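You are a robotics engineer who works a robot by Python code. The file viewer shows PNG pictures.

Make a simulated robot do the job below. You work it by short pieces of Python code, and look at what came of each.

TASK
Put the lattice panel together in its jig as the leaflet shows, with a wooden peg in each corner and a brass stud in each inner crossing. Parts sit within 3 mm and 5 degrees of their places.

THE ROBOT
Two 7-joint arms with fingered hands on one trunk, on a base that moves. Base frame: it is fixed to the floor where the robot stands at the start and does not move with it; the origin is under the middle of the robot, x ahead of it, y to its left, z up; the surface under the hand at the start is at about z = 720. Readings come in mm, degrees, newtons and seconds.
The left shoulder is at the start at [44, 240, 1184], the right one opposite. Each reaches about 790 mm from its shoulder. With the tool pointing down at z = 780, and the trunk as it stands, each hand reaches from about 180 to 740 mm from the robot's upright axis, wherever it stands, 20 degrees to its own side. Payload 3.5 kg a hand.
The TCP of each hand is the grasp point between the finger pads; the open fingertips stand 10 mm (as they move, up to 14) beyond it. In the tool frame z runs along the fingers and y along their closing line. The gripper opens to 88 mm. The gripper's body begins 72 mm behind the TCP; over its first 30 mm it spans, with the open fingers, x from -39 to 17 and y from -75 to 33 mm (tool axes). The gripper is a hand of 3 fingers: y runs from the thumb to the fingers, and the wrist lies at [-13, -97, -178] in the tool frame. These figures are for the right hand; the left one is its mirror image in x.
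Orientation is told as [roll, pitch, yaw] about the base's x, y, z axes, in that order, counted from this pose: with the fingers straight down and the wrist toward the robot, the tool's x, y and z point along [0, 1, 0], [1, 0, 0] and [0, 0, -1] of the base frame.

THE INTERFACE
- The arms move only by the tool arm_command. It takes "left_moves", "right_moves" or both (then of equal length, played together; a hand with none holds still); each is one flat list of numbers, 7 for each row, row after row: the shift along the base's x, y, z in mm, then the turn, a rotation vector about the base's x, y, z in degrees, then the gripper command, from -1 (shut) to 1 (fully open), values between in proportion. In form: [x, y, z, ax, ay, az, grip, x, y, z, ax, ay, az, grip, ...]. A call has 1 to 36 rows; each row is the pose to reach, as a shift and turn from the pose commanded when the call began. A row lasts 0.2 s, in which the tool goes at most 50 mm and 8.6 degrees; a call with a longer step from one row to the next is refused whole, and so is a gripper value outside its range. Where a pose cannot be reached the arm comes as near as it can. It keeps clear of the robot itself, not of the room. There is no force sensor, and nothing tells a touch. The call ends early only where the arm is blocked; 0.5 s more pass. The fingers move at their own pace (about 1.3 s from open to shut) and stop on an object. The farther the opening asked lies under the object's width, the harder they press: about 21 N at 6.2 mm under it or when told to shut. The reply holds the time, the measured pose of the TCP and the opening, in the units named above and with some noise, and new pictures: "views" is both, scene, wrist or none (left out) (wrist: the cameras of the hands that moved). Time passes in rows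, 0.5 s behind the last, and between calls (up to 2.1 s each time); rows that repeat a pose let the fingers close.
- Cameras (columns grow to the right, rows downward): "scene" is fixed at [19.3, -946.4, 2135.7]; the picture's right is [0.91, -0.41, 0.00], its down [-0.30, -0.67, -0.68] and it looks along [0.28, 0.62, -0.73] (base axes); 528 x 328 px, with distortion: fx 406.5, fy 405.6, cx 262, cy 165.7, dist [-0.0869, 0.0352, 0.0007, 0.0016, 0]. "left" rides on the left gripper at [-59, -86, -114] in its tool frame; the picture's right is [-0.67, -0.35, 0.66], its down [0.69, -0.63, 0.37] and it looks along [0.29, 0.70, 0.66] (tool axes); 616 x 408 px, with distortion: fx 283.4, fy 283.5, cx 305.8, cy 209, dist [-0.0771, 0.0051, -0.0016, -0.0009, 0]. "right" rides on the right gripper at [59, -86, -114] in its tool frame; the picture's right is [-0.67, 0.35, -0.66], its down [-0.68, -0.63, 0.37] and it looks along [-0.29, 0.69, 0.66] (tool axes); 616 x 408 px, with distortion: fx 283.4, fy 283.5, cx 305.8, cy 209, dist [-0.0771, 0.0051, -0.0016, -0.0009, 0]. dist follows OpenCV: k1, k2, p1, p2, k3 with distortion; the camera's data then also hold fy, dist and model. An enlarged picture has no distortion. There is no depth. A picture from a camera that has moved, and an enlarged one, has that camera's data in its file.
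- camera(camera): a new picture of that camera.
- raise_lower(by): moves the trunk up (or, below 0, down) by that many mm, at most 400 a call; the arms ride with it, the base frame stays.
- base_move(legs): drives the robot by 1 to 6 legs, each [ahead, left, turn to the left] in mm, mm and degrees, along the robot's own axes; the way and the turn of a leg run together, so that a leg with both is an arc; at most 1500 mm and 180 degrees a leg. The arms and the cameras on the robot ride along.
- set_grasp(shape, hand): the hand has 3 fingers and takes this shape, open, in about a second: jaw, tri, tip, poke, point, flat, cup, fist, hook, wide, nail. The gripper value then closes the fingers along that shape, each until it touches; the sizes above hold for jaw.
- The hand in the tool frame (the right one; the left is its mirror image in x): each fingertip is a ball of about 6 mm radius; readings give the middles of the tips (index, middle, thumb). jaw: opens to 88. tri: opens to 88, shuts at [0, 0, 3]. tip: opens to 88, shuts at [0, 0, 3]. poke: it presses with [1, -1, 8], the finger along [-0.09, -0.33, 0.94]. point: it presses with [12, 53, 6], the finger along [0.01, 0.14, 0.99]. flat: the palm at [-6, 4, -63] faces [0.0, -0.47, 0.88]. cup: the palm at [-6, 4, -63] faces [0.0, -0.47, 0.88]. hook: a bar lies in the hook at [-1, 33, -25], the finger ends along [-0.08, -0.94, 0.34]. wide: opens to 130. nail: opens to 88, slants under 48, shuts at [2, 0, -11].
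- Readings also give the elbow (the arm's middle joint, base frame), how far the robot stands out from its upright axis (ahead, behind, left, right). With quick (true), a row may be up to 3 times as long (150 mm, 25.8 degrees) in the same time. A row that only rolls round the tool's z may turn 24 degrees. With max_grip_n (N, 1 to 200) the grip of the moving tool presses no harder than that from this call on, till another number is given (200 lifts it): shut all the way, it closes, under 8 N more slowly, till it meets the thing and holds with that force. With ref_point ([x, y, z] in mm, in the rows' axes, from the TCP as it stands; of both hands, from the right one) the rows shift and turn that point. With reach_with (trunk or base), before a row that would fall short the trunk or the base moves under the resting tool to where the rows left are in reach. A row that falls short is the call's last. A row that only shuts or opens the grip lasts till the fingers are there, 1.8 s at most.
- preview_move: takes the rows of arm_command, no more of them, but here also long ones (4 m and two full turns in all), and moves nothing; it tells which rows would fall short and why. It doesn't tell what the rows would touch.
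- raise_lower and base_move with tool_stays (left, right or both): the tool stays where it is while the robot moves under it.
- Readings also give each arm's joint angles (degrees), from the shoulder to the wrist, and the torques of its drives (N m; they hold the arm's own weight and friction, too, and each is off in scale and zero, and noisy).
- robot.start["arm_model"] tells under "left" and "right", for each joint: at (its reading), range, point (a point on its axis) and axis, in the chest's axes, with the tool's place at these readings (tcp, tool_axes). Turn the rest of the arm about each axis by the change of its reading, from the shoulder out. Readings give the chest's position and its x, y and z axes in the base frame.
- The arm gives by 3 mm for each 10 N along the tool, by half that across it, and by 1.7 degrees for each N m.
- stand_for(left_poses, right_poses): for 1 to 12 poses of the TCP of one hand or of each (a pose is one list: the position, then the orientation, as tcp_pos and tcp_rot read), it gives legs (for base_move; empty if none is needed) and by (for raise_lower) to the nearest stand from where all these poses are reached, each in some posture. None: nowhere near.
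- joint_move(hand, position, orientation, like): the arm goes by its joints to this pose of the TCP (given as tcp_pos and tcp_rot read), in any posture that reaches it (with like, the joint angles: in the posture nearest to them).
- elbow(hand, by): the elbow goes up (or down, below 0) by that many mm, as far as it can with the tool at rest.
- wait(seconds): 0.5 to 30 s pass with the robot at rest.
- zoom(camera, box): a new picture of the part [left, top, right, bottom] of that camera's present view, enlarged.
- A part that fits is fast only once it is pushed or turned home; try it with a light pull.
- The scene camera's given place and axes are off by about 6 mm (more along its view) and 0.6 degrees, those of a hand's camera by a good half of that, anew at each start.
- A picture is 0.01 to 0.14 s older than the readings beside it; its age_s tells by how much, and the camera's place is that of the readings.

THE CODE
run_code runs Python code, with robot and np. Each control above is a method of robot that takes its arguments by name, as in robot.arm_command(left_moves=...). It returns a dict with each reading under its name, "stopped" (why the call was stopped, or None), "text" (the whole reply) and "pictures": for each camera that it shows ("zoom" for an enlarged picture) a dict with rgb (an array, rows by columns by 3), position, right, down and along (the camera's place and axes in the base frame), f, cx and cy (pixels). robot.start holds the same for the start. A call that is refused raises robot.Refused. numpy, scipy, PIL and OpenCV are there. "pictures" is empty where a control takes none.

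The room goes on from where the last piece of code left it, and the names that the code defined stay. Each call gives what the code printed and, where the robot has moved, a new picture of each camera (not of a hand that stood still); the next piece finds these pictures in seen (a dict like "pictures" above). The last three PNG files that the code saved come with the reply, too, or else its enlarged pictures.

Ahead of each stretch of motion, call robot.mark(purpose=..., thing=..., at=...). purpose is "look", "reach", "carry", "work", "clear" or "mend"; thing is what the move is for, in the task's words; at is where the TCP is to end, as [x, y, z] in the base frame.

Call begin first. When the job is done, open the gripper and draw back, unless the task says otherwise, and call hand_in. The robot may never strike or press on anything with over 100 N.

Request:
begin()

```text
The code runs in /workdir/runs/start0.
time: 0.0
left_tcp_pos: [370.8, 295.7, 1002.0]
left_tcp_rot: [-0.1, 0.1, 0.1]
left_gripper_width: 87.8
left_shape: jaw
left_fingertips: [[-5.0, 48.8, 1.2], [9.1, 49.9, 2.5], [-0.1, -50.3, 1.0]]
left_joint angles: [13.9, 55.6, 5.5, 144.0, 92.4, -125.0, 86.8]
left_joint torques: [5.28, 6.95, 3.5, 1.52, -0.22, 0.01, -0.01]
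left_elbow: [112.4, 487.6, 1021.1]
right_tcp_pos: [448.1, -36.0, 946.9]
right_tcp_rot: [-0.1, 0.1, 0.0]
right_gripper_width: 87.3
right_shape: jaw
right_fingertips: [[6.0, 49.1, 2.2], [-9.3, 50.1, 2.6], [-0.5, -49.9, 0.6]]
right_joint angles: [32.8, -3.8, -25.2, 116.4, 41.9, -141.0, 83.5]
right_joint torques: [8.51, -2.73, 1.15, 2.98, -0.06, 0.04, 0.01]
right_elbow: [199.9, -190.7, 929.0]
trunk travel left (down, up): [-262.0, 192.0]
robot x, y, heading: [-2.2, -1.1, 0.2]
stands out: [512.0, 230.0, 565.0, 304.0]
chest position: [2.8, 1.1, 1185.6]
chest axes: [[0.9949, -0.0001, -0.1008], [0.0, 1.0, -0.0013], [0.1008, 0.0013, 0.9949]]
at 0 s; pictures: scene, right, left
```

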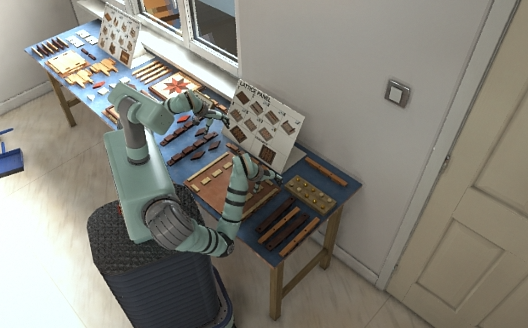

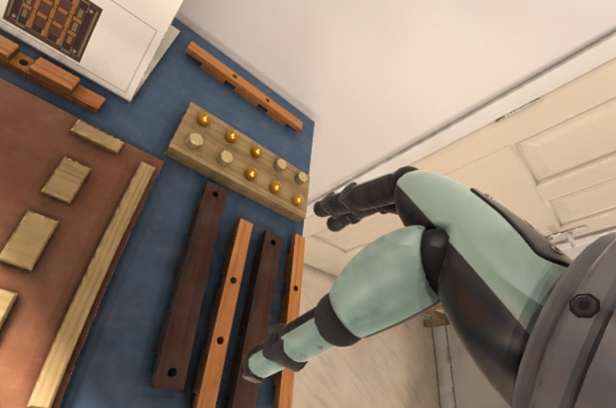

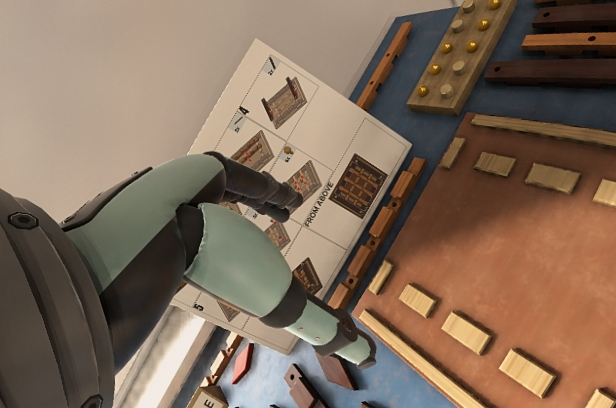

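```python
from PIL import Image
import cv2, os
print(os.getcwd())
print(robot.start.keys())
for k,v in robot.start['pictures'].items():
    print(k,{a:(b if a!='rgb' else b.shape) for a,b in v.items()})
print(robot.start['arm_model'])
r=robot.zoom(camera='scene',box=[215,70,315,180])
print(r['text'])
r=robot.zoom(camera='scene',box=[175,130,365,270])
r=robot.zoom(camera='scene',box=[130,60,260,190])
```

```text
/workdir/runs/start0
dict_keys(['stopped', 'text', 'time', 'left_tcp_pos', 'left_tcp_rot', 'left_gripper_width', 'left_shape', 'left_fingertips', 'left_joint angles', 'left_joint torques', 'left_elbow', 'right_tcp_pos', 'right_tcp_rot', 'right_gripper_width', 'right_shape', 'right_fingertips', 'right_joint angles', 'right_joint torques', 'right_elbow', 'trunk travel left (down, up)', 'robot x, y, heading', 'stands out', 'chest position', 'chest axes', 'pictures', 'arm_model'])
scene {'position': array([  19.3, -946.4, 2135.7]), 'right': array([ 0.9131, -0.4078,  0.    ]), 'down': array([-0.2984, -0.6681, -0.6817]), 'along': array([ 0.278 ,  0.6224, -0.7317]), 'f': 406.5, 'cx': 262.0, 'cy': 165.7, 'fy': 405.6, 'dist': array([-0.0869,  0.0352,  0.0007,  0.0016,  0.    ]), 'model': 'radial', 'age_s': 0.11, 'rgb': (328, 528, 3)}
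right {'position': array([ 363.2,   22.9, 1060.3]), 'right': array([ 0.3493, -0.6695,  0.6556]), 'down': array([-0.6293, -0.686 , -0.3652]), 'along': array([ 0.6942, -0.285 , -0.6609]), 'f': 283.4, 'cx': 305.8, 'cy': 209.0, 'fy': 283.5, 'dist': array([-0.0771,  0.0051, -0.0016, -0.0009,  0.    ]), 'model': 'radial', 'age_s': 0.086, 'rgb': (408, 616, 3)}
left {'position': array([ 283.4,  236.7, 1115.7]), 'right': array([-0.3489, -0.6703, -0.6551]), 'down': array([-0.6283,  0.6859, -0.3671]), 'along': array([ 0.6953,  0.2835, -0.6605]), 'f': 283.4, 'cx': 305.8, 'cy': 209.0, 'fy': 283.5, 'dist': array([-0.0771,  0.0051, -0.0016, -0.0009,  0.    ]), 'model': 'radial', 'age_s': 0.101, 'rgb': (408, 616, 3)}
{'left': {'at': [13.89, 55.57, 5.51, 144.05, 92.43, -124.95, 86.84], 'range': [[-66.0, 170.0], [-23.0, 147.0], [-147.0, 147.0], [2.0, 144.0], [-164.0, 164.0], [-164.0, 164.0], [-172.0, 172.0]], 'point': [[37.5, 171.4, 1.2], [42.3, 238.7, 1.9], [59.4, 312.6, -47.1], [126.8, 484.7, -152.5], [189.3, 436.8, -97.8], [268.1, 306.1, 22.6], [305.5, 306.1, -17.7]], 'axis': [[0.0007, -0.955, -0.2968], [0.9703, -0.0711, 0.2312], [-0.1892, -0.8187, 0.5421], [0.2432, -0.5739, -0.7819], [-0.4054, 0.6722, -0.6195], [-0.9741, -0.0473, -0.2213], [-0.68, -0.0012, 0.7332]], 'slides': [False, False, False, False, False, False, False], 'tcp': [382.6, 293.7, -144.4], 'tool_axes': [[0.0001, 1.0, 0.0018], [0.9948, -0.0003, 0.1018], [0.1018, 0.0018, -0.9948]]}, 'right': {'at': [32.78, -3.82, -25.21, 116.42, 41.89, -140.96, 83.5], 'range': [[-66.0, 170.0], [-23.0, 147.0], [-147.0, 147.0], [2.0, 144.0], [-164.0, 164.0], [-164.0, 164.0], [-172.0, 172.0]], 'point': [[37.6, -174.6, 0.8], [48.4, -241.0, 3.8], [94.2, -230.9, -73.5], [220.6, -191.2, -239.9], [277.3, -139.6, -182.2], [351.2, -51.4, -25.5],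 [388.6, -51.4, -65.8]], 'axis': [[-0.0005, -0.9557, 0.2943], [-0.8397, -0.1594, -0.5191], [0.5071, 0.1117, -0.8546], [0.5334, -0.8195, 0.2094], [0.3806, 0.4536, 0.8058], [0.971, -0.099, 0.2178], [0.6797, 0.0003, -0.7335]], 'slides': [False, False, False, False, False, False, False], 'tcp': [465.7, -38.6, -192.6], 'tool_axes': [[0.0008, 1.0, 0.0011], [0.9949, -0.0009, 0.1014], [0.1014, 0.001, -0.9948]]}}
2.96 times; it has an f, cx and cy of its own
at 0 s; pictures: 002_zoom.png, 003_zoom.png, 004_zoom.png
```

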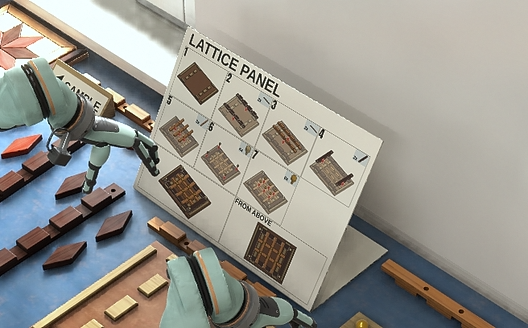

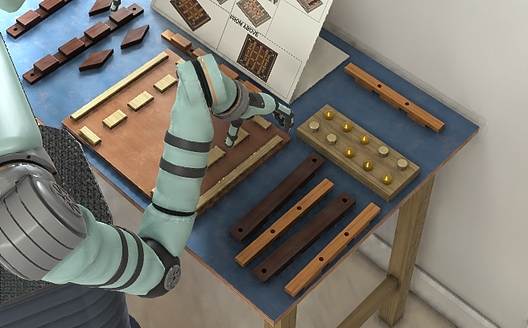

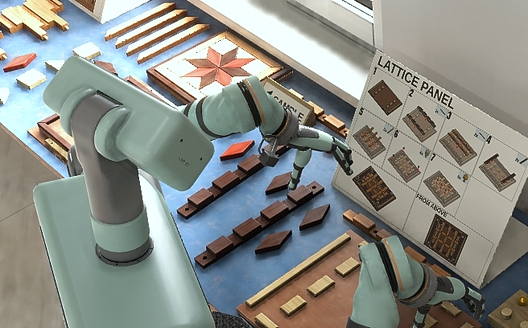

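```python
def Z(cam,box,name=None,scale=2):
    r=robot.zoom(camera=cam,box=list(box))
    p=r['pictures']['zoom']
    if name:
        im=Image.fromarray(p['rgb'])
        im=im.resize((im.width*scale,im.height*scale),Image.LANCZOS)
        im.save(name)
    return p
p1=Z('scene',[222,82,310,137],'a.png')
p2=Z('scene',[215,115,303,170],'b.png')
p3=Z('left',[215,55,415,255],'c.png')
print(p1['f'],p3['f'],p3['rgb'].shape)
```

```text
2403.4 565.1 (411, 616, 3)
at 0 s; pictures: a.png, b.png, c.png
```

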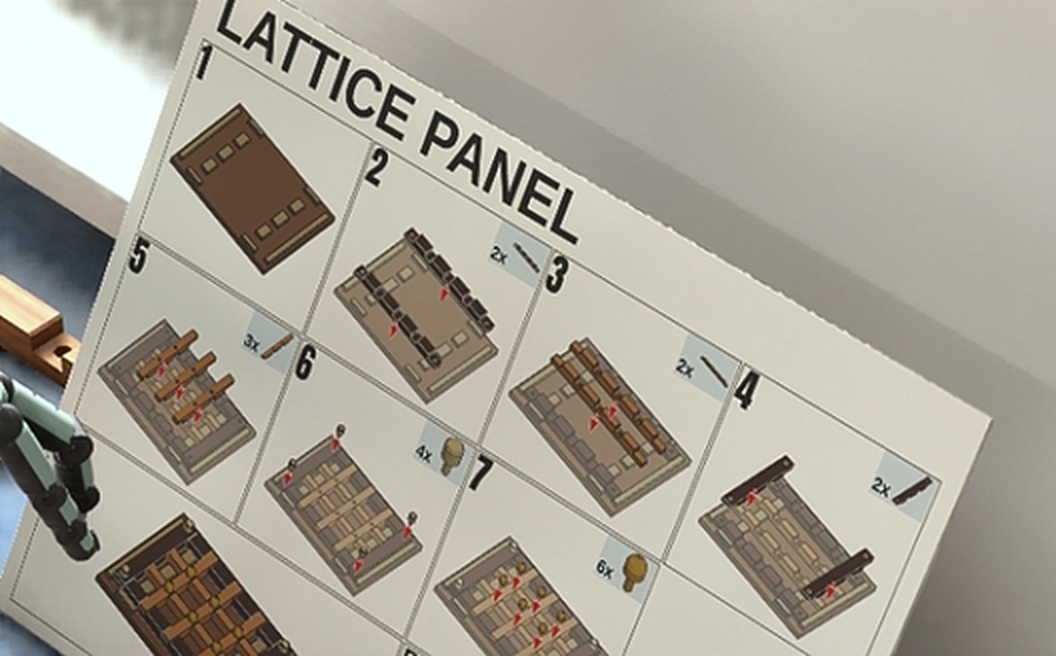

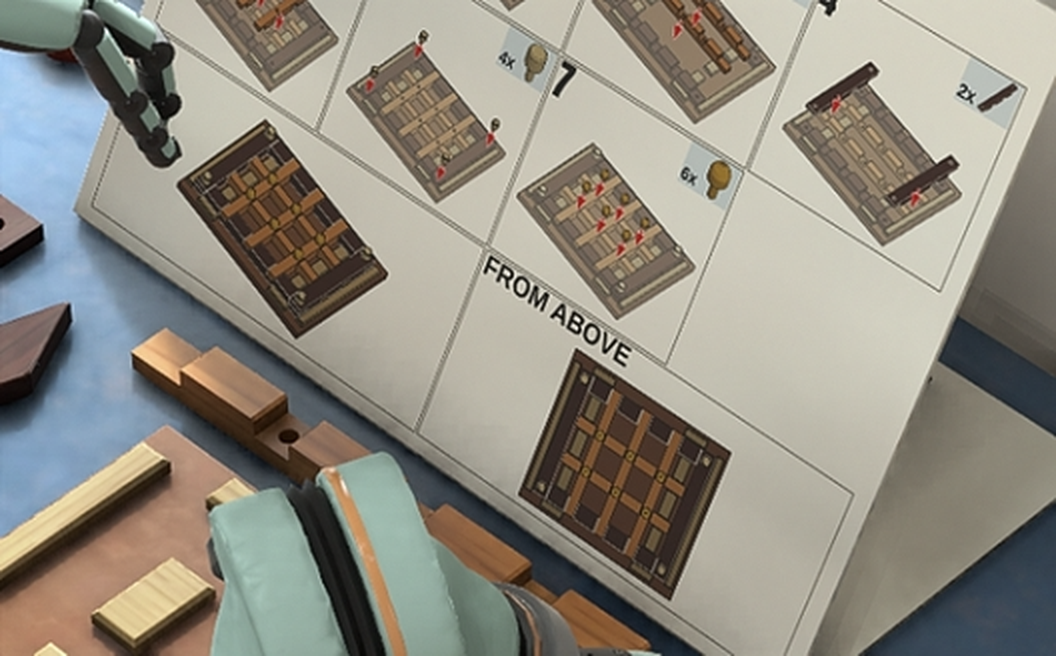

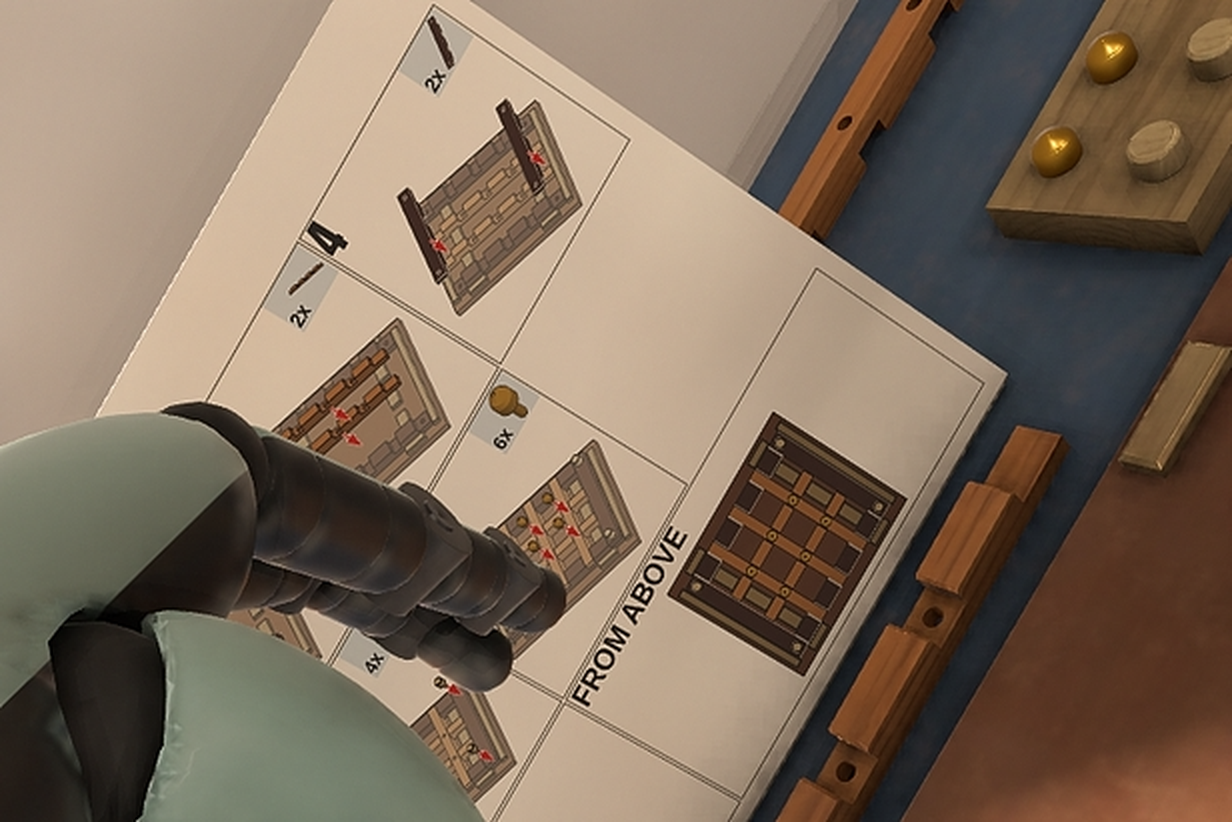

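```python
def Rm(p): 
    return np.array([p['right'],p['down'],p['along']],float)
def proj(p,P):
    P=np.asarray(P,float); sh=P.shape[:-1]
    Q=(P.reshape(-1,3)-p['position'])@Rm(p).T
    x=Q[:,0]/Q[:,2]; y=Q[:,1]/Q[:,2]
    bad=Q[:,2]<=1
    if 'dist' in p and p['dist'] is not None:
        k1,k2,p1,p2,k3=p['dist']; r2=x*x+y*y
        bad|=r2>2.6
        rad=1+k1*r2+k2*r2**2+k3*r2**3
        x,y=x*rad+2*p1*x*y+p2*(r2+2*x*x), y*rad+p1*(r2+2*y*y)+2*p2*x*y
    u=p['f']*x+p['cx']; v=p.get('fy',p['f'])*y+p['cy']
    u[bad]=-1e4; v[bad]=-1e4
    return np.stack([u,v],-1).reshape(sh+(2,))
def ray(p,uv):
    uv=np.asarray(uv,float)
    x=(uv[0]-p['cx'])/p['f']; y=(uv[1]-p['cy'])/p.get('fy',p['f'])
    if 'dist' in p and p['dist'] is not None:
        K=np.eye(3)
        k1,k2,p1,p2,k3=p['dist']; xd,yd=x,y
        for _ in range(30):
            r2=x*x+y*y; rad=1+k1*r2+k2*r2**2+k3*r2**3
            x=(xd-(2*p1*x*y+p2*(r2+2*x*x)))/rad; y=(yd-(p1*(r2+2*y*y)+2*p2*x*y))/rad
    d=np.array([x,y,1.])@Rm(p)
    return d/np.linalg.norm(d)
def onz(p,uv,z):
    d=ray(p,uv); return p['position']+d*(z-p['position'][2])/d[2]
def tri(obs):
    A=np.zeros((3,3)); b=np.zeros(3)
    for p,uv in obs:
        d=ray(p,uv); M=np.eye(3)-np.outer(d,d); A+=M; b+=M@p['position']
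    X=np.linalg.solve(A,b)
    return X,[round(float(np.linalg.norm(np.cross(X-p['position'],ray(p,uv)))),2) for p,uv in obs]
def ortho(ps,z,xr,yr,s=1.0,grid=50,name=None,gain=1.0):
    # image up = +x, image left = +y ; s px/mm
    if isinstance(ps,dict): ps=[ps]
    H=int((xr[1]-xr[0])*s); W=int((yr[1]-yr[0])*s)
    X=xr[1]-(np.arange(H))/s; Y=yr[1]-(np.arange(W))/s
    P=np.stack([np.repeat(X[:,None],W,1),np.repeat(Y[None,:],H,0),np.full((H,W),z)],-1)
    out=np.zeros((H,W,3),np.uint8)
    for p in ps:
        uv=proj(p,P).astype(np.float32)
        im=cv2.remap(np.ascontiguousarray(p['rgb']),uv[...,0],uv[...,1],cv2.INTER_CUBIC)
        h,w=p['rgb'].shape[:2]
        m=(uv[...,0]>1)&(uv[...,0]<w-2)&(uv[...,1]>1)&(uv[...,1]<h-2)
        out[m]=im[m]
    if gain!=1: out=(255*(out/255.)**(1/gain)).astype(np.uint8)
    if grid:
        ov=out.copy()
        for x in range(int(np.ceil(xr[0]/grid))*grid,int(xr[1])+1,grid):
            v=int(round((xr[1]-x)*s)); cv2.line(ov,(0,v),(W,v),(0,255,0),1); cv2.putText(out,str(x),(2,v-2),0,0.4,(255,255,0),1);cv2.putText(ov,str(x),(2,v-2),0,0.4,(255,255,0),1)
        for y in range(int(np.ceil(yr[0]/grid))*grid,int(yr[1])+1,grid):
            u=int(round((yr[1]-y)*s)); cv2.line(ov,(u,0),(u,H),(0,255,0),1); cv2.putText(out,str(y),(u+2,10),0,0.4,(255,255,0),1);cv2.putText(ov,str(y),(u+2,10),0,0.4,(255,255,0),1)
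        out=cv2.addWeighted(out,0.72,ov,0.28,0)
    if name: Image.fromarray(out).save(name)
    return out
def tiles(cam,box,nx,ny,ov=0.1):
    l,t,r,b=box; w=(r-l)/nx; h=(b-t)/ny; out=[]
    Wm,Hm=(528,328) if cam=='scene' else (616,408)
    for i in range(nx):
        for j in range(ny):
            bx=[max(0,l+w*(i-ov)),max(0,t+h*(j-ov)),min(Wm,l+w*(i+1+ov)),min(Hm,t+h*(j+1+ov))]
            out.append(robot.zoom(camera=cam,box=[int(round(a)) for a in bx])['pictures']['zoom'])
    return out
S0=tiles('scene',[140,90,370,275],3,4)
L0=tiles('left',[140,0,616,408],3,4)
R0=tiles('right',[0,0,330,408],2,4)
print({k:v for k,v in S0[0].items() if k!='rgb'})
ortho(S0,730,(200,850),(-450,750),1.1,name='a.png')
ortho(L0,730,(200,850),(-450,750),1.1,name='b.png')
ortho(R0,730,(200,850),(-450,750),1.1,name='c.png');
```

```text
{'position': array([  19.3, -946.4, 2135.7]), 'right': array([ 0.9131, -0.4078,  0.    ]), 'down': array([-0.2984, -0.6681, -0.6817]), 'along': array([ 0.278 ,  0.6224, -0.7317]), 'f': 2288.3, 'cx': 742.3, 'cy': 464.7, 'age_s': 0.11}
at 0 s; pictures: a.png, b.png, c.png
```

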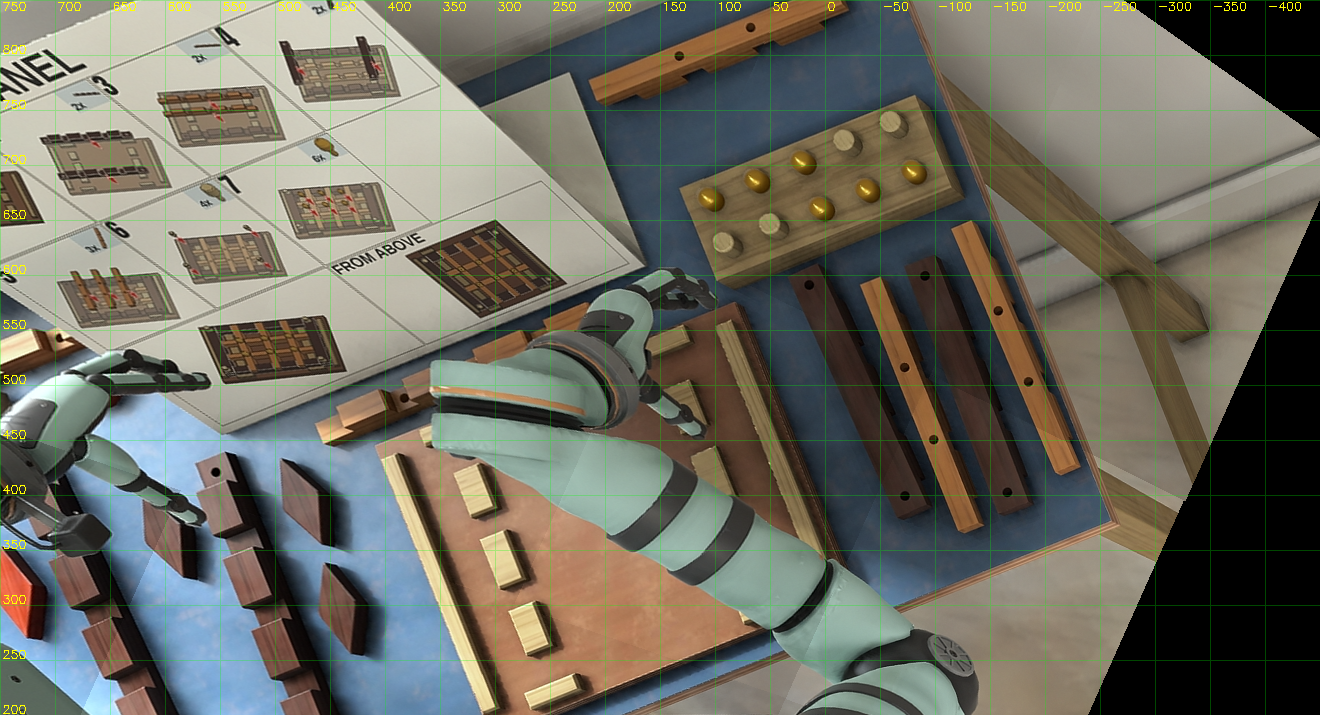

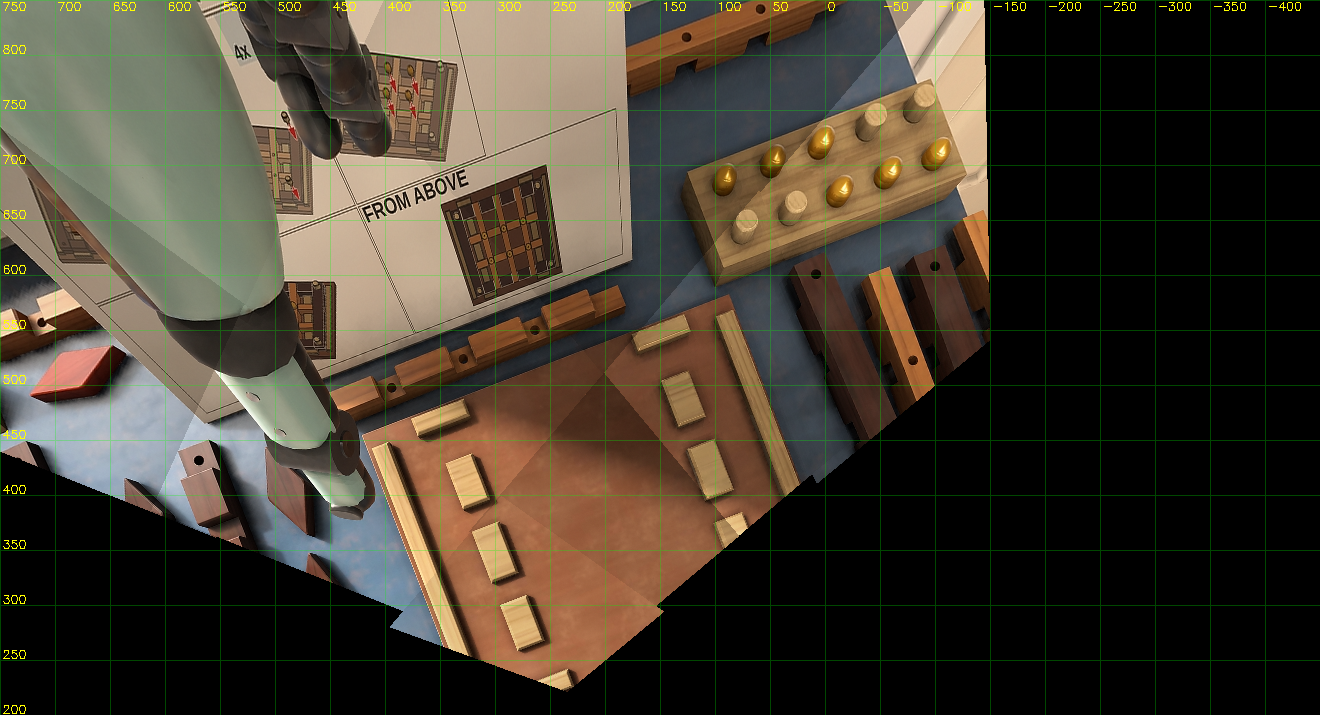

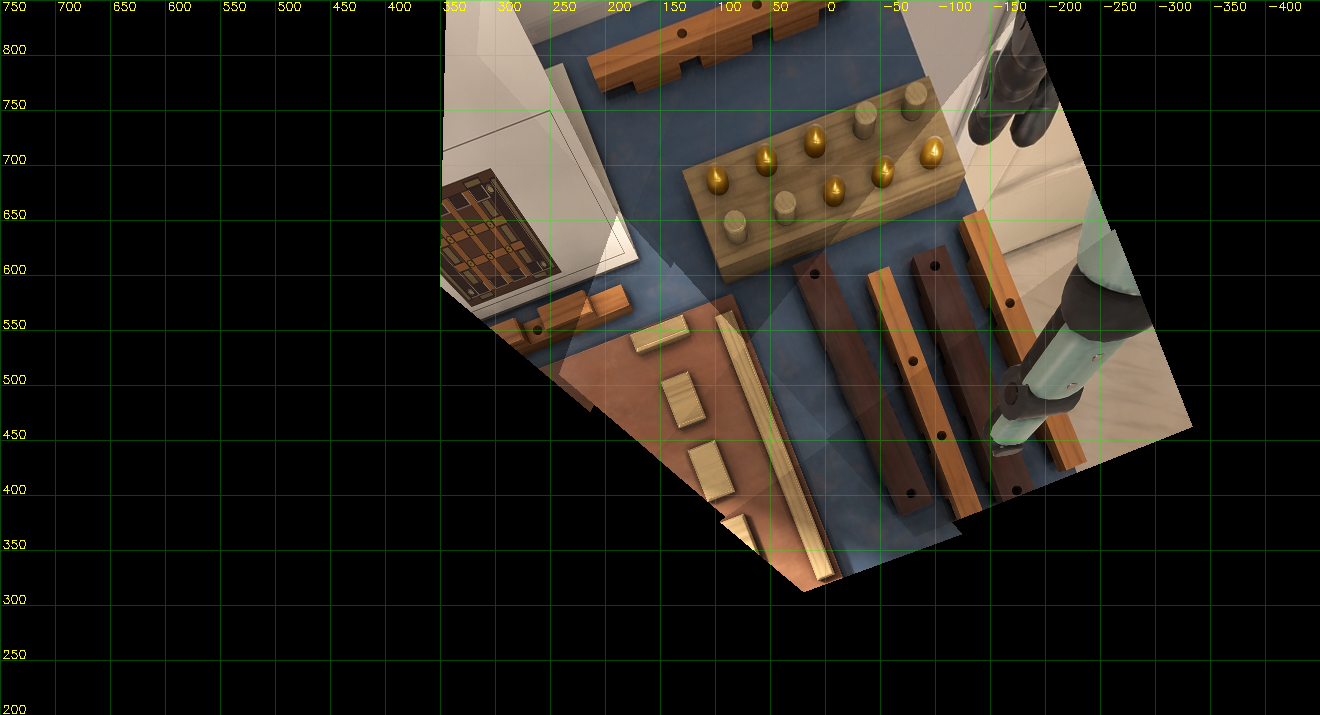

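```python
TH=np.radians(21.0)
def setTH(deg):
    global TH,eu,ev
    TH=np.radians(deg); eu=np.array([np.cos(TH),np.sin(TH),0]); ev=np.array([-np.sin(TH),np.cos(TH),0])
setTH(21)
ez=np.array([0,0,1.])
def T2B(P):
    P=np.asarray(P,float); return P[...,0:1]*eu+P[...,1:2]*ev+P[...,2:3]*ez
def B2T(P):
    P=np.asarray(P,float); return np.stack([P@eu,P@ev,P[...,2]],-1)
def orthoT(ps,z,xr,yr,s=1.0,grid=50,name=None,gain=1.0,marks=None):
    if isinstance(ps,dict): ps=[ps]
    H=int((xr[1]-xr[0])*s); W=int((yr[1]-yr[0])*s)
    X=xr[1]-(np.arange(H))/s; Y=yr[1]-(np.arange(W))/s
    P=T2B(np.stack([np.repeat(X[:,None],W,1),np.repeat(Y[None,:],H,0),np.full((H,W),z)],-1))
    out=np.zeros((H,W,3),np.uint8)
    for p in ps:
        uv=proj(p,P).astype(np.float32)
        im=cv2.remap(np.ascontiguousarray(p['rgb']),uv[...,0],uv[...,1],cv2.INTER_CUBIC)
        h,w=p['rgb'].shape[:2]
        m=(uv[...,0]>1)&(uv[...,0]<w-2)&(uv[...,1]>1)&(uv[...,1]<h-2)
        out[m]=im[m]
    if gain!=1: out=(255*(out/255.)**(1/gain)).astype(np.uint8)
    if grid:
        ov=out.copy()
        for x in range(int(np.ceil(xr[0]/grid))*grid,int(xr[1])+1,grid):
            v=int(round((xr[1]-x)*s)); cv2.line(ov,(0,v),(W,v),(0,255,0),1)
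            for o in (out,ov): cv2.putText(o,str(x),(2,v-2),0,0.4,(255,255,0),1)
        for y in range(int(np.ceil(yr[0]/grid))*grid,int(yr[1])+1,grid):
            u=int(round((yr[1]-y)*s)); cv2.line(ov,(u,0),(u,H),(0,255,0),1)
            for o in (out,ov): cv2.putText(o,str(y),(u+2,10),0,0.4,(255,255,0),1)
        out=cv2.addWeighted(out,0.75,ov,0.25,0)
    if marks is not None:
        for m in marks:
            cv2.drawMarker(out,(int(round((yr[1]-m[1])*s)),int(round((xr[1]-m[0])*s))),(0,255,255),cv2.MARKER_CROSS,9,1)
    if name: Image.fromarray(out).save(name)
    return out
S1=tiles('scene',[20,0,260,200],3,3)
orthoT(S1+S0,730,(250,900),(-450,1000),1.0,name='a.png')
orthoT(L0,730,(250,900),(-450,1000),1.0,name='b.png')
Z('scene',[165,75,253,130],'c.png');
```

```text
at 0 s; pictures: a.png, b.png, c.png
```

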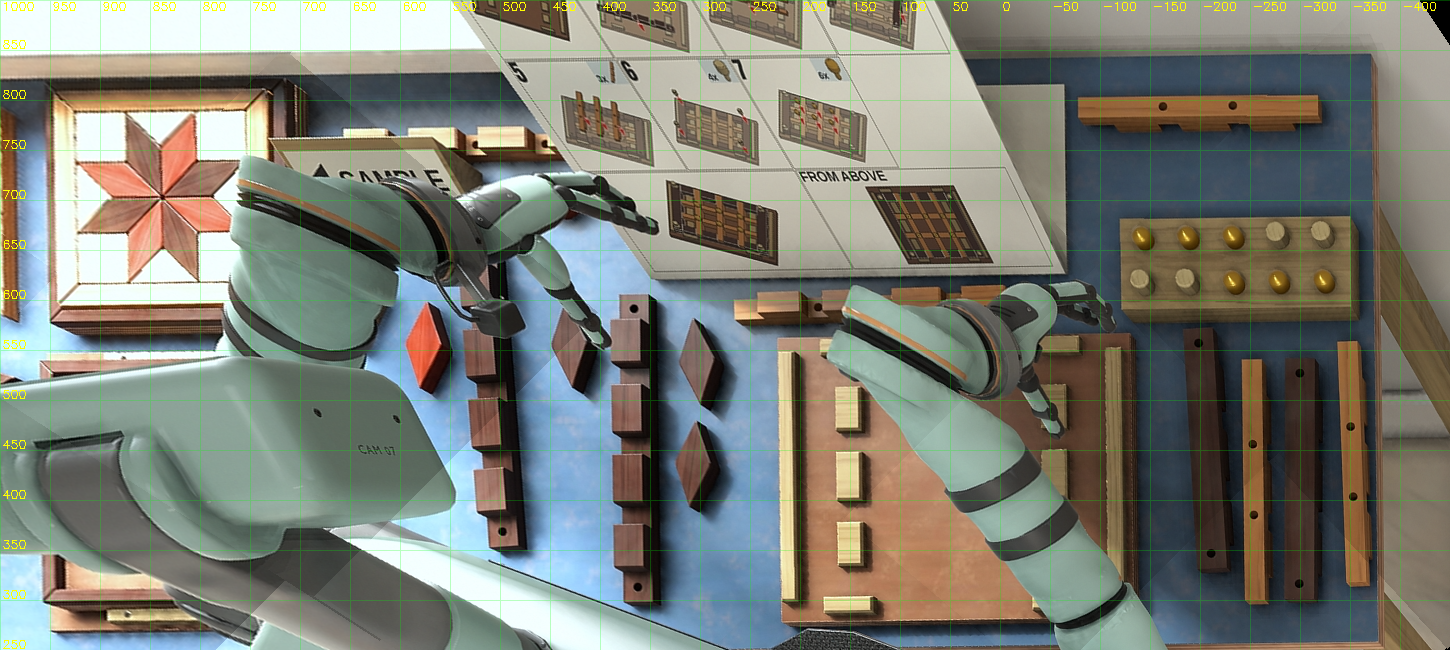

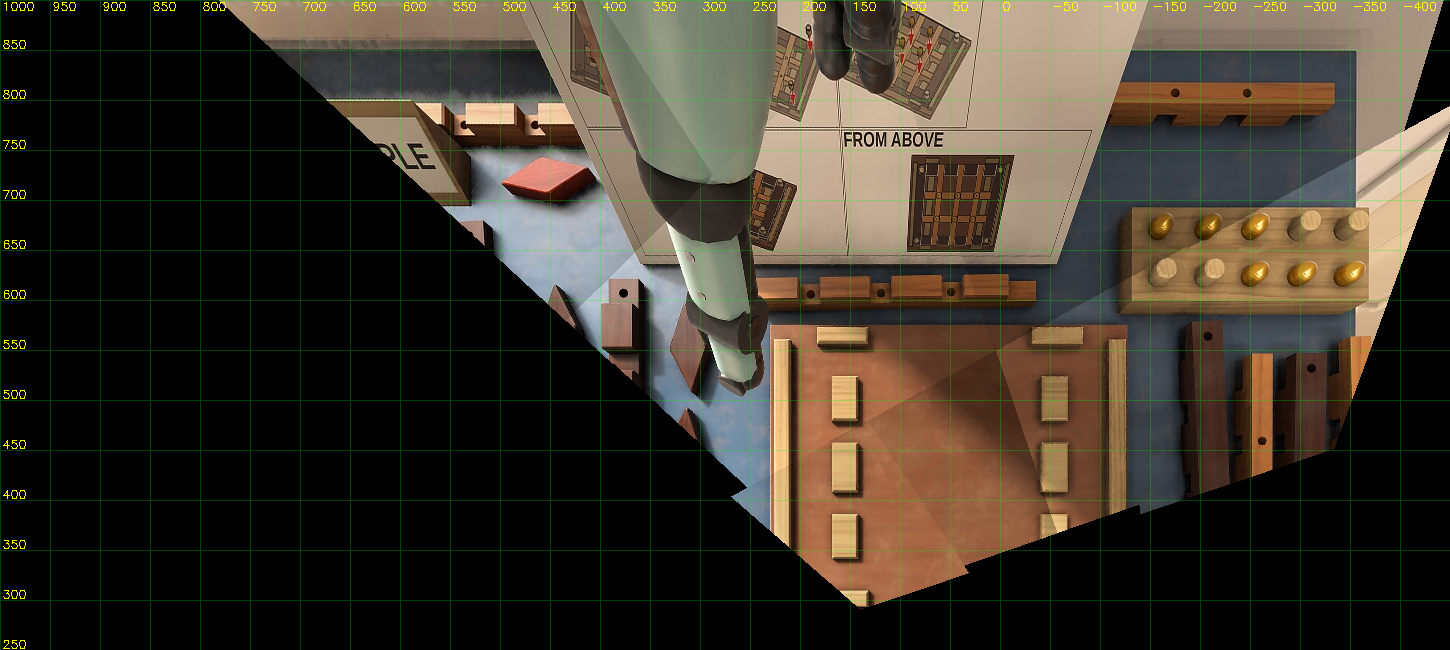

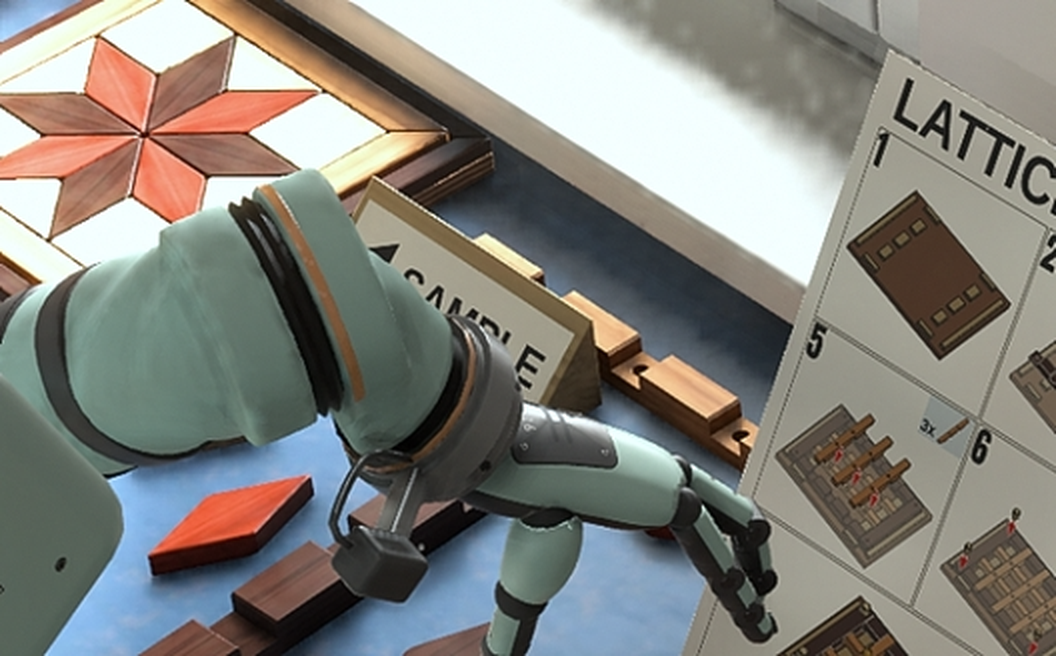

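```python
pa=Z('right',[160,95,320,225],'a.png')
pb=Z('right',[30,100,190,230],'b.png')
pc=Z('left',[330,230,490,360],'c.png')
```

```text
at 0 s; pictures: a.png, b.png, c.png
```

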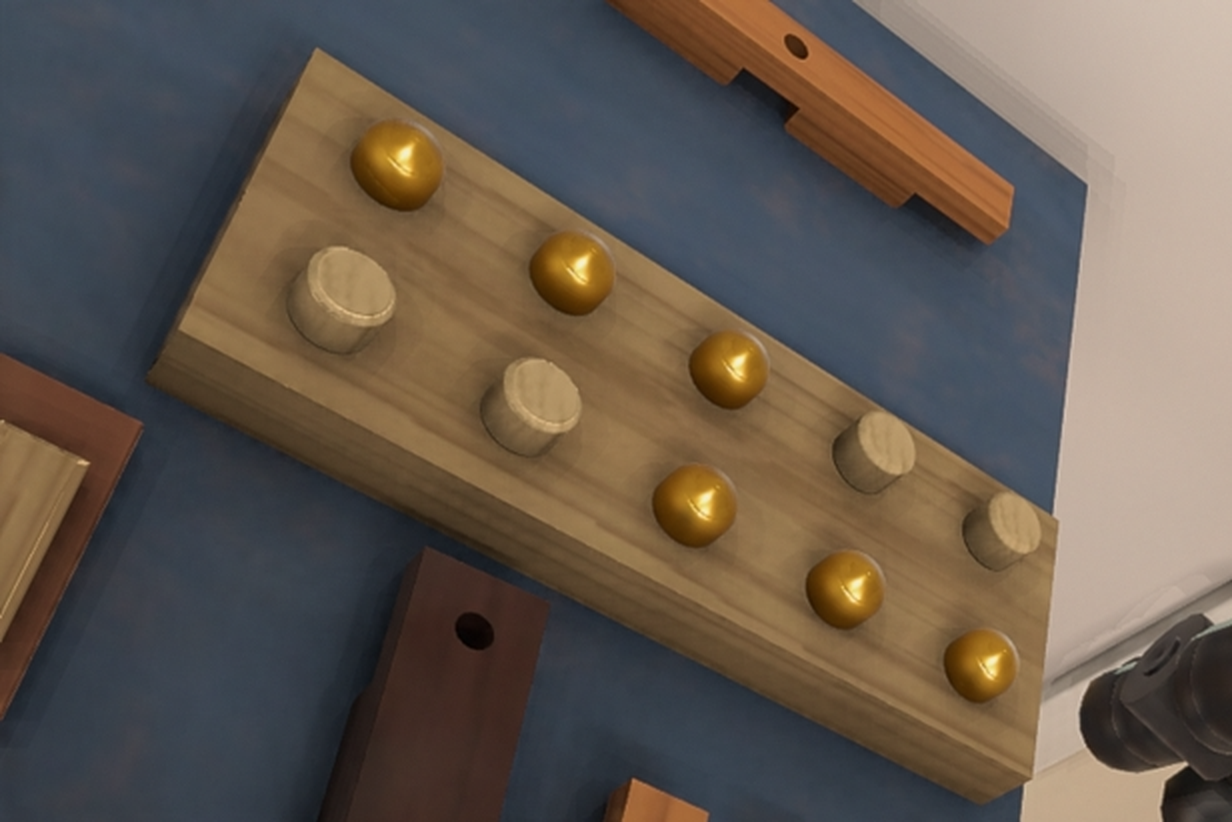

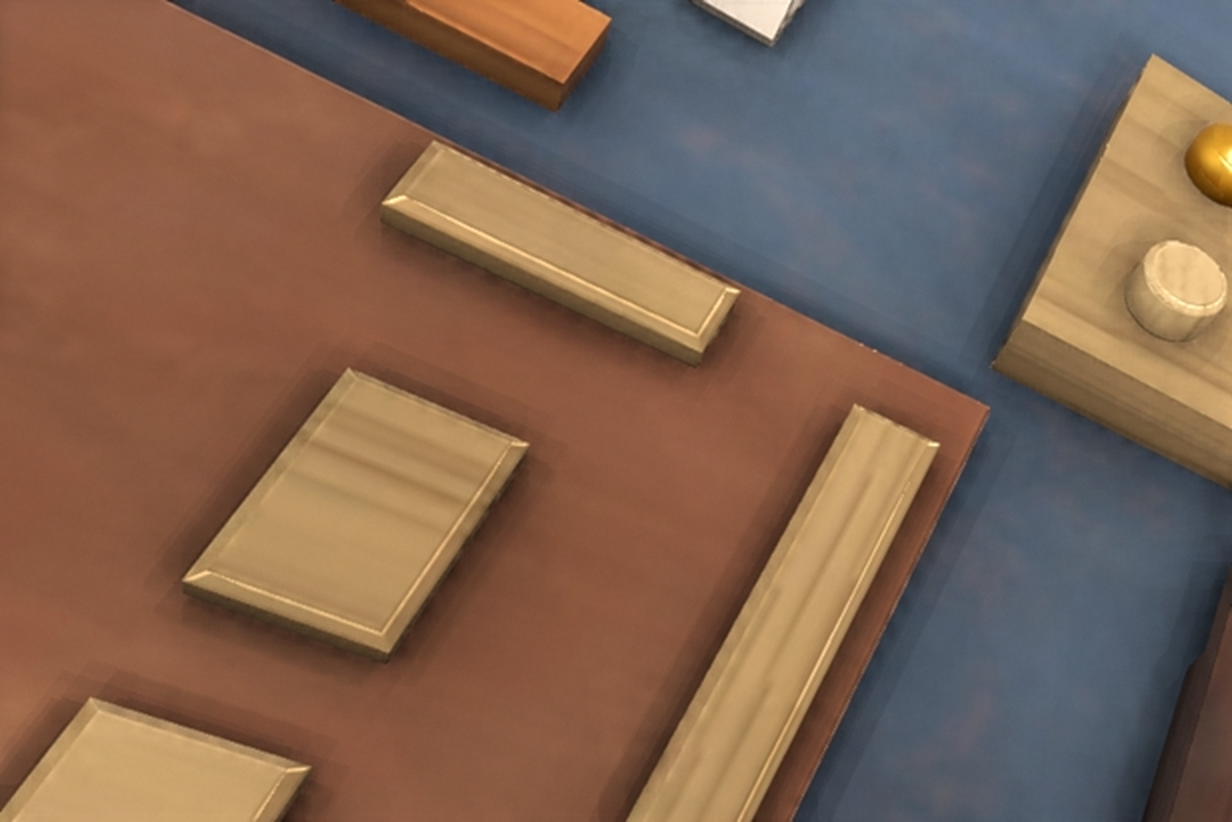

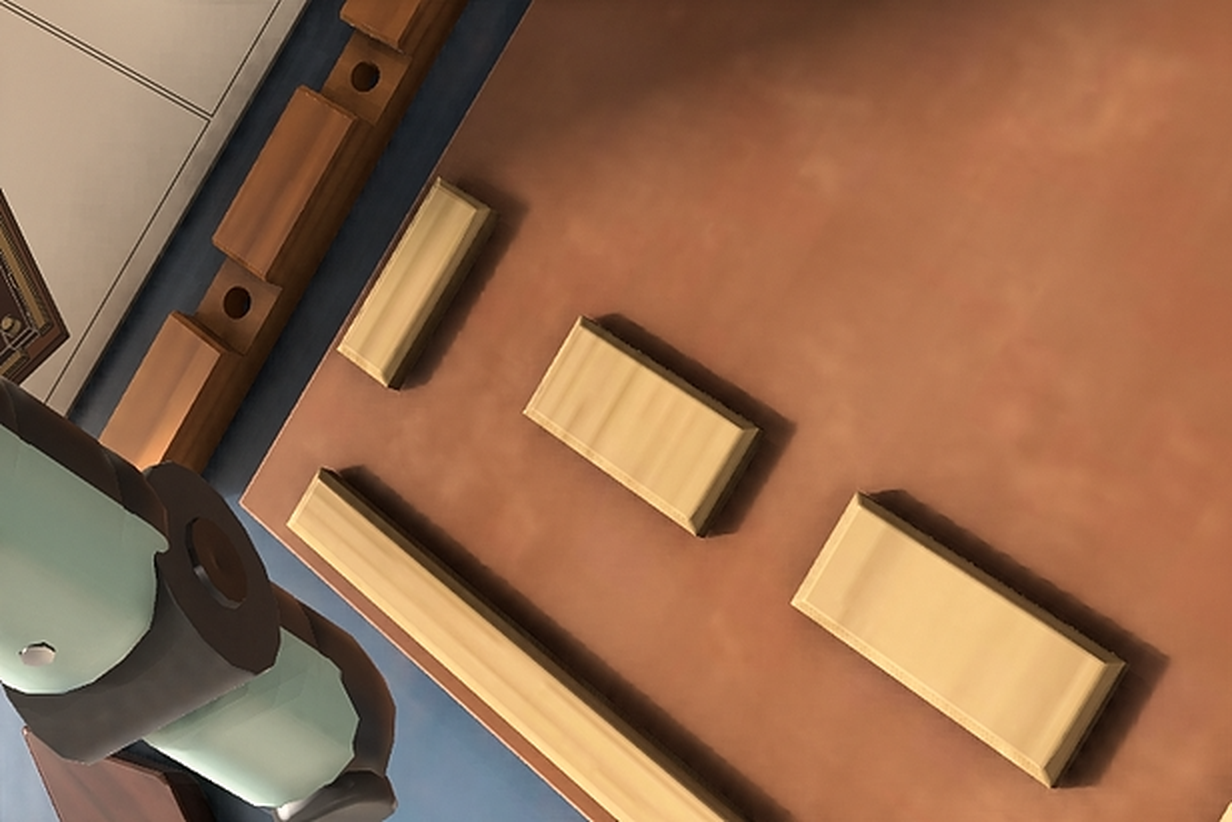

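```python
pd_=Z('right',[0,20,130,125],'a.png')
pe=Z('left',[440,0,616,130],'b.png')
pf=Z('scene',[60,120,320,328],'c.png')
```

```text
at 0 s; pictures: a.png, b.png, c.png
```

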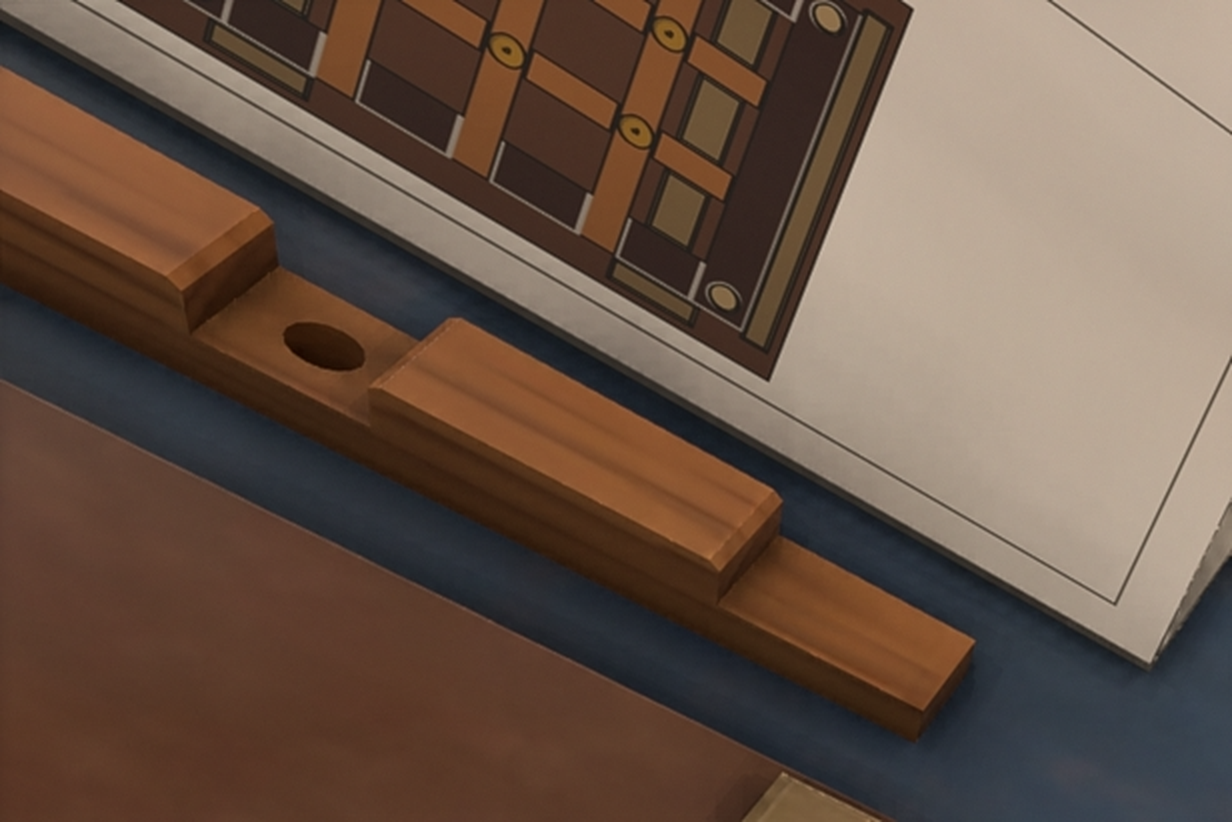

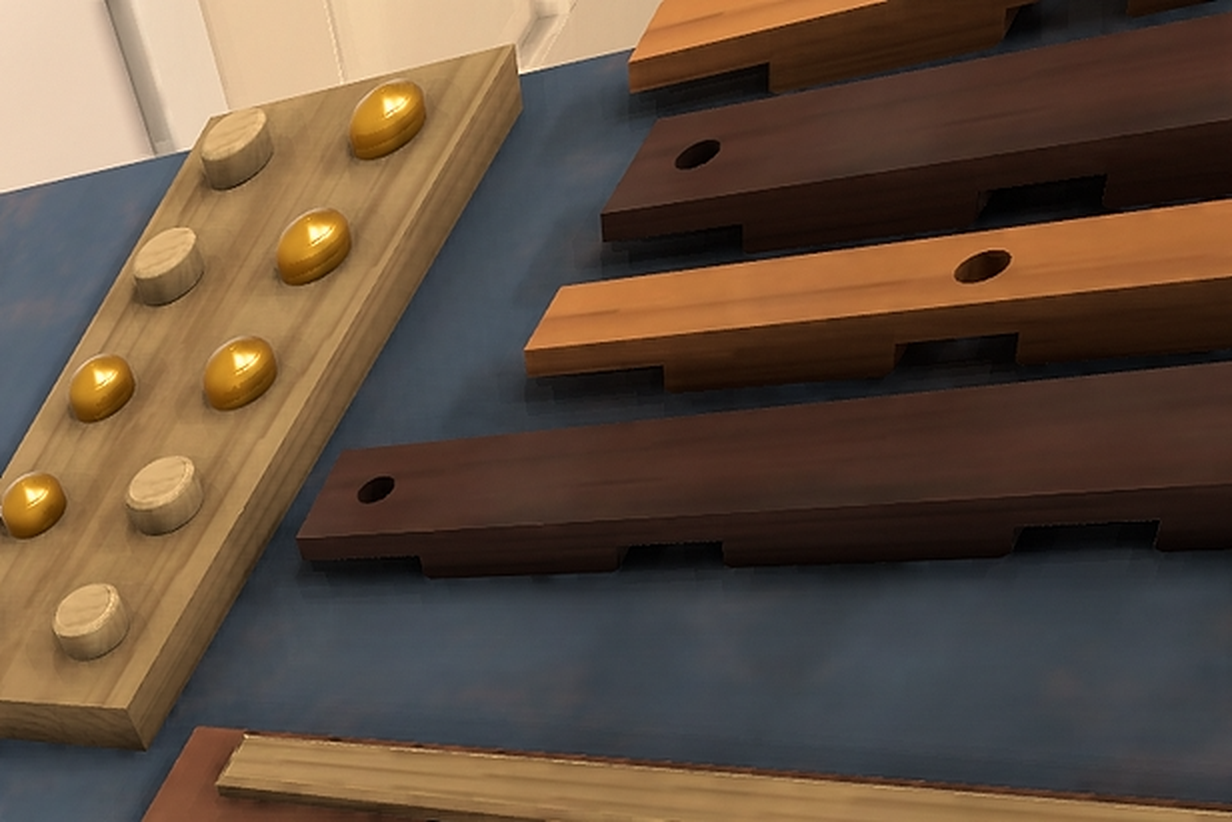

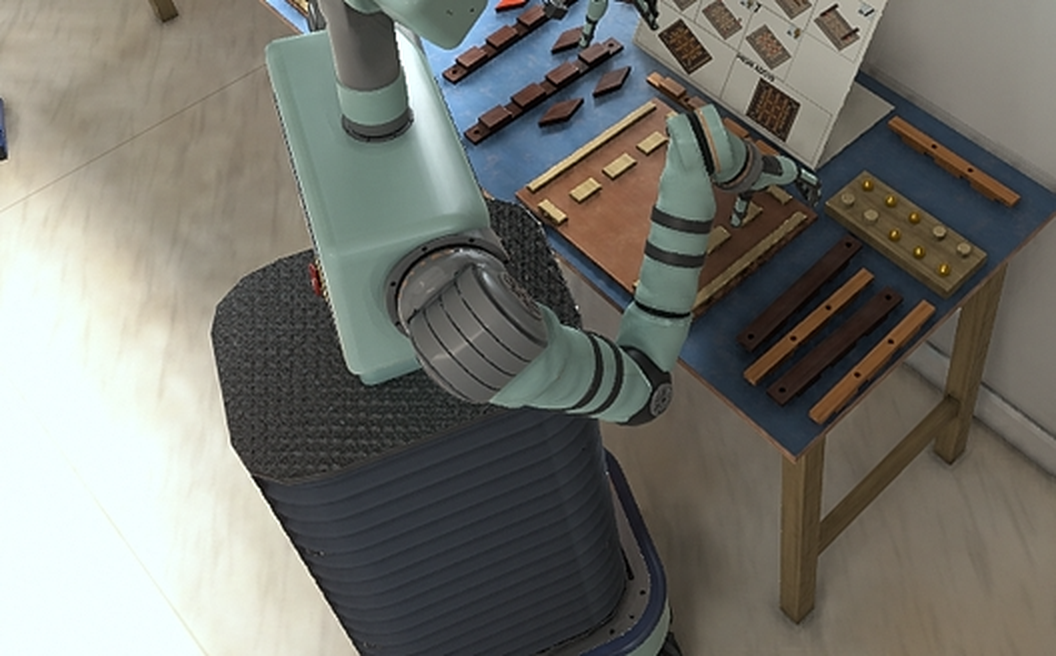

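```python
np.set_printoptions(precision=1,suppress=True,linewidth=160)
h=lambda x,y,s=2:((x+0.5)/s-0.5,(y+0.5)/s-0.5)
def T(name,*obs):
    X,e=tri([(p,h(*uv)) for p,uv in obs]); print(name,B2T(X),e); return B2T(X)
T('blk top NL',(pa,(180,328)),(pe,(132,708)))
T('blk bot NL',(pa,(147,380)),(pe,(147,750)))
T('blk top NR',(pa,(1032,775)),(pe,(514,44)))
T('blk bot NR',(pa,(981,803)),(pe,(521,108)))
T('blk top FR',(pa,(1057,521)),(pe,(211,117)))
T('E hole',(pa,(474,631)),(pe,(376,489)))
T('E c1',(pa,(427,548)),(pe,(298,541)))
T('E c2',(pa,(549,604)),(pe,(345,450)))
T('G c1',(pa,(632,779)),(pe,(526,351)))
T('board FR',(pa,(143,424)),(pe,(197,727)))
T('peg1 top',(pa,(352,285)),(pe,(85,608)))
T('peg2 top',(pa,(545,393)),(pe,(160,480)))
T('peg3 top',(pa,(886,443)),(pe,(165,250)))
T('peg4 top',(pa,(1012,523)),(pe,(234,131)))
T('C end',(pd_,(975,643)),(p3,(1062,434)))
T('C end2',(pd_,(920,709)),(p3,(1062,434)))
T('C hole',(pd_,(323,346)),(p3,(932,617)))
T('C top',(pd_,(712,556)),(p3,(1010,492)))
T('leaf corner',(pd_,(1150,662)),(p3,(1007,374)))
print(robot.start['text'])
```

```text
blk top NL [ 594.7 -127.6  736.6] [1.02, 1.02]
blk bot NL [ 596.5 -127.8  713.5] [0.45, 0.45]
blk top NR [ 598.2 -363.9  733.8] [0.97, 0.97]
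blk bot NR [ 598.7 -364.6  710.9] [0.62, 0.62]
blk top FR [ 688.7 -362.5  735.3] [0.69, 0.69]
E hole [ 563.  -205.7  732.2] [0.05, 0.05]
E c1 [ 578.  -190.5  730.4] [0.61, 0.61]
E c2 [ 578.2 -219.9  732.4] [0.3, 0.3]
G c1 [ 546.  -250.8  730.6] [0.32, 0.32]
board FR [ 578.8 -130.2  724.2] [0.11, 0.11]
peg1 top [ 618.6 -152.7  748.9] [0.25, 0.25]
peg2 top [ 619.1 -199.3  748.5] [0.56, 0.56]
peg3 top [ 664.2 -290.5  749. ] [0.53, 0.53]
peg4 top [ 664.  -335.9  749.1] [0.36, 0.36]
C end [606.7 -38.6 732.7] [7.61, 7.61]
C end2 [602.  -37.7 726.1] [0.13, 0.13]
C hole [610.8  49.  726.3] [0.36, 0.36]
C top [602.   -5.8 736.9] [0.13, 0.13]
leaf corner [643.9 -60.4 720.5] [0.23, 0.23]
time: 0.0
left_tcp_pos: [370.8, 295.7, 1002.0]
left_tcp_rot: [-0.1, 0.1, 0.1]
left_gripper_width: 87.8
left_shape: jaw
left_fingertips: [[-5.0, 48.8, 1.2], [9.1, 49.9, 2.5], [-0.1, -50.3, 1.0]]
left_joint angles: [13.9, 55.6, 5.5, 144.0, 92.4, -125.0, 86.8]
left_joint torques: [5.28, 6.95, 3.5, 1.52, -0.22, 0.01, -0.01]
left_elbow: [112.4, 487.6, 1021.1]
right_tcp_pos: [448.1, -36.0, 946.9]
right_tcp_rot: [-0.1, 0.1, 0.0]
right_gripper_width: 87.3
right_shape: jaw
right_fingertips: [[6.0, 49.1, 2.2], [-9.3, 50.1, 2.6], [-0.5, -49.9, 0.6]]
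right_joint angles: [32.8, -3.8, -25.2, 116.4, 41.9, -141.0, 83.5]
right_joint torques: [8.51, -2.73, 1.15, 2.98, -0.06, 0.04, 0.01]
right_elbow: [199.9, -190.7, 929.0]
trunk travel left (down, up): [-262.0, 192.0]
robot x, y, heading: [-2.2, -1.1, 0.2]
stands out: [512.0, 230.0, 565.0, 304.0]
chest position: [2.8, 1.1, 1185.6]
chest axes: [[0.9949, -0.0001, -0.1008], [0.0, 1.0, -0.0013], [0.1008, 0.0013, 0.9949]]
at 0 s; pictures: none, as the robot has not moved
```

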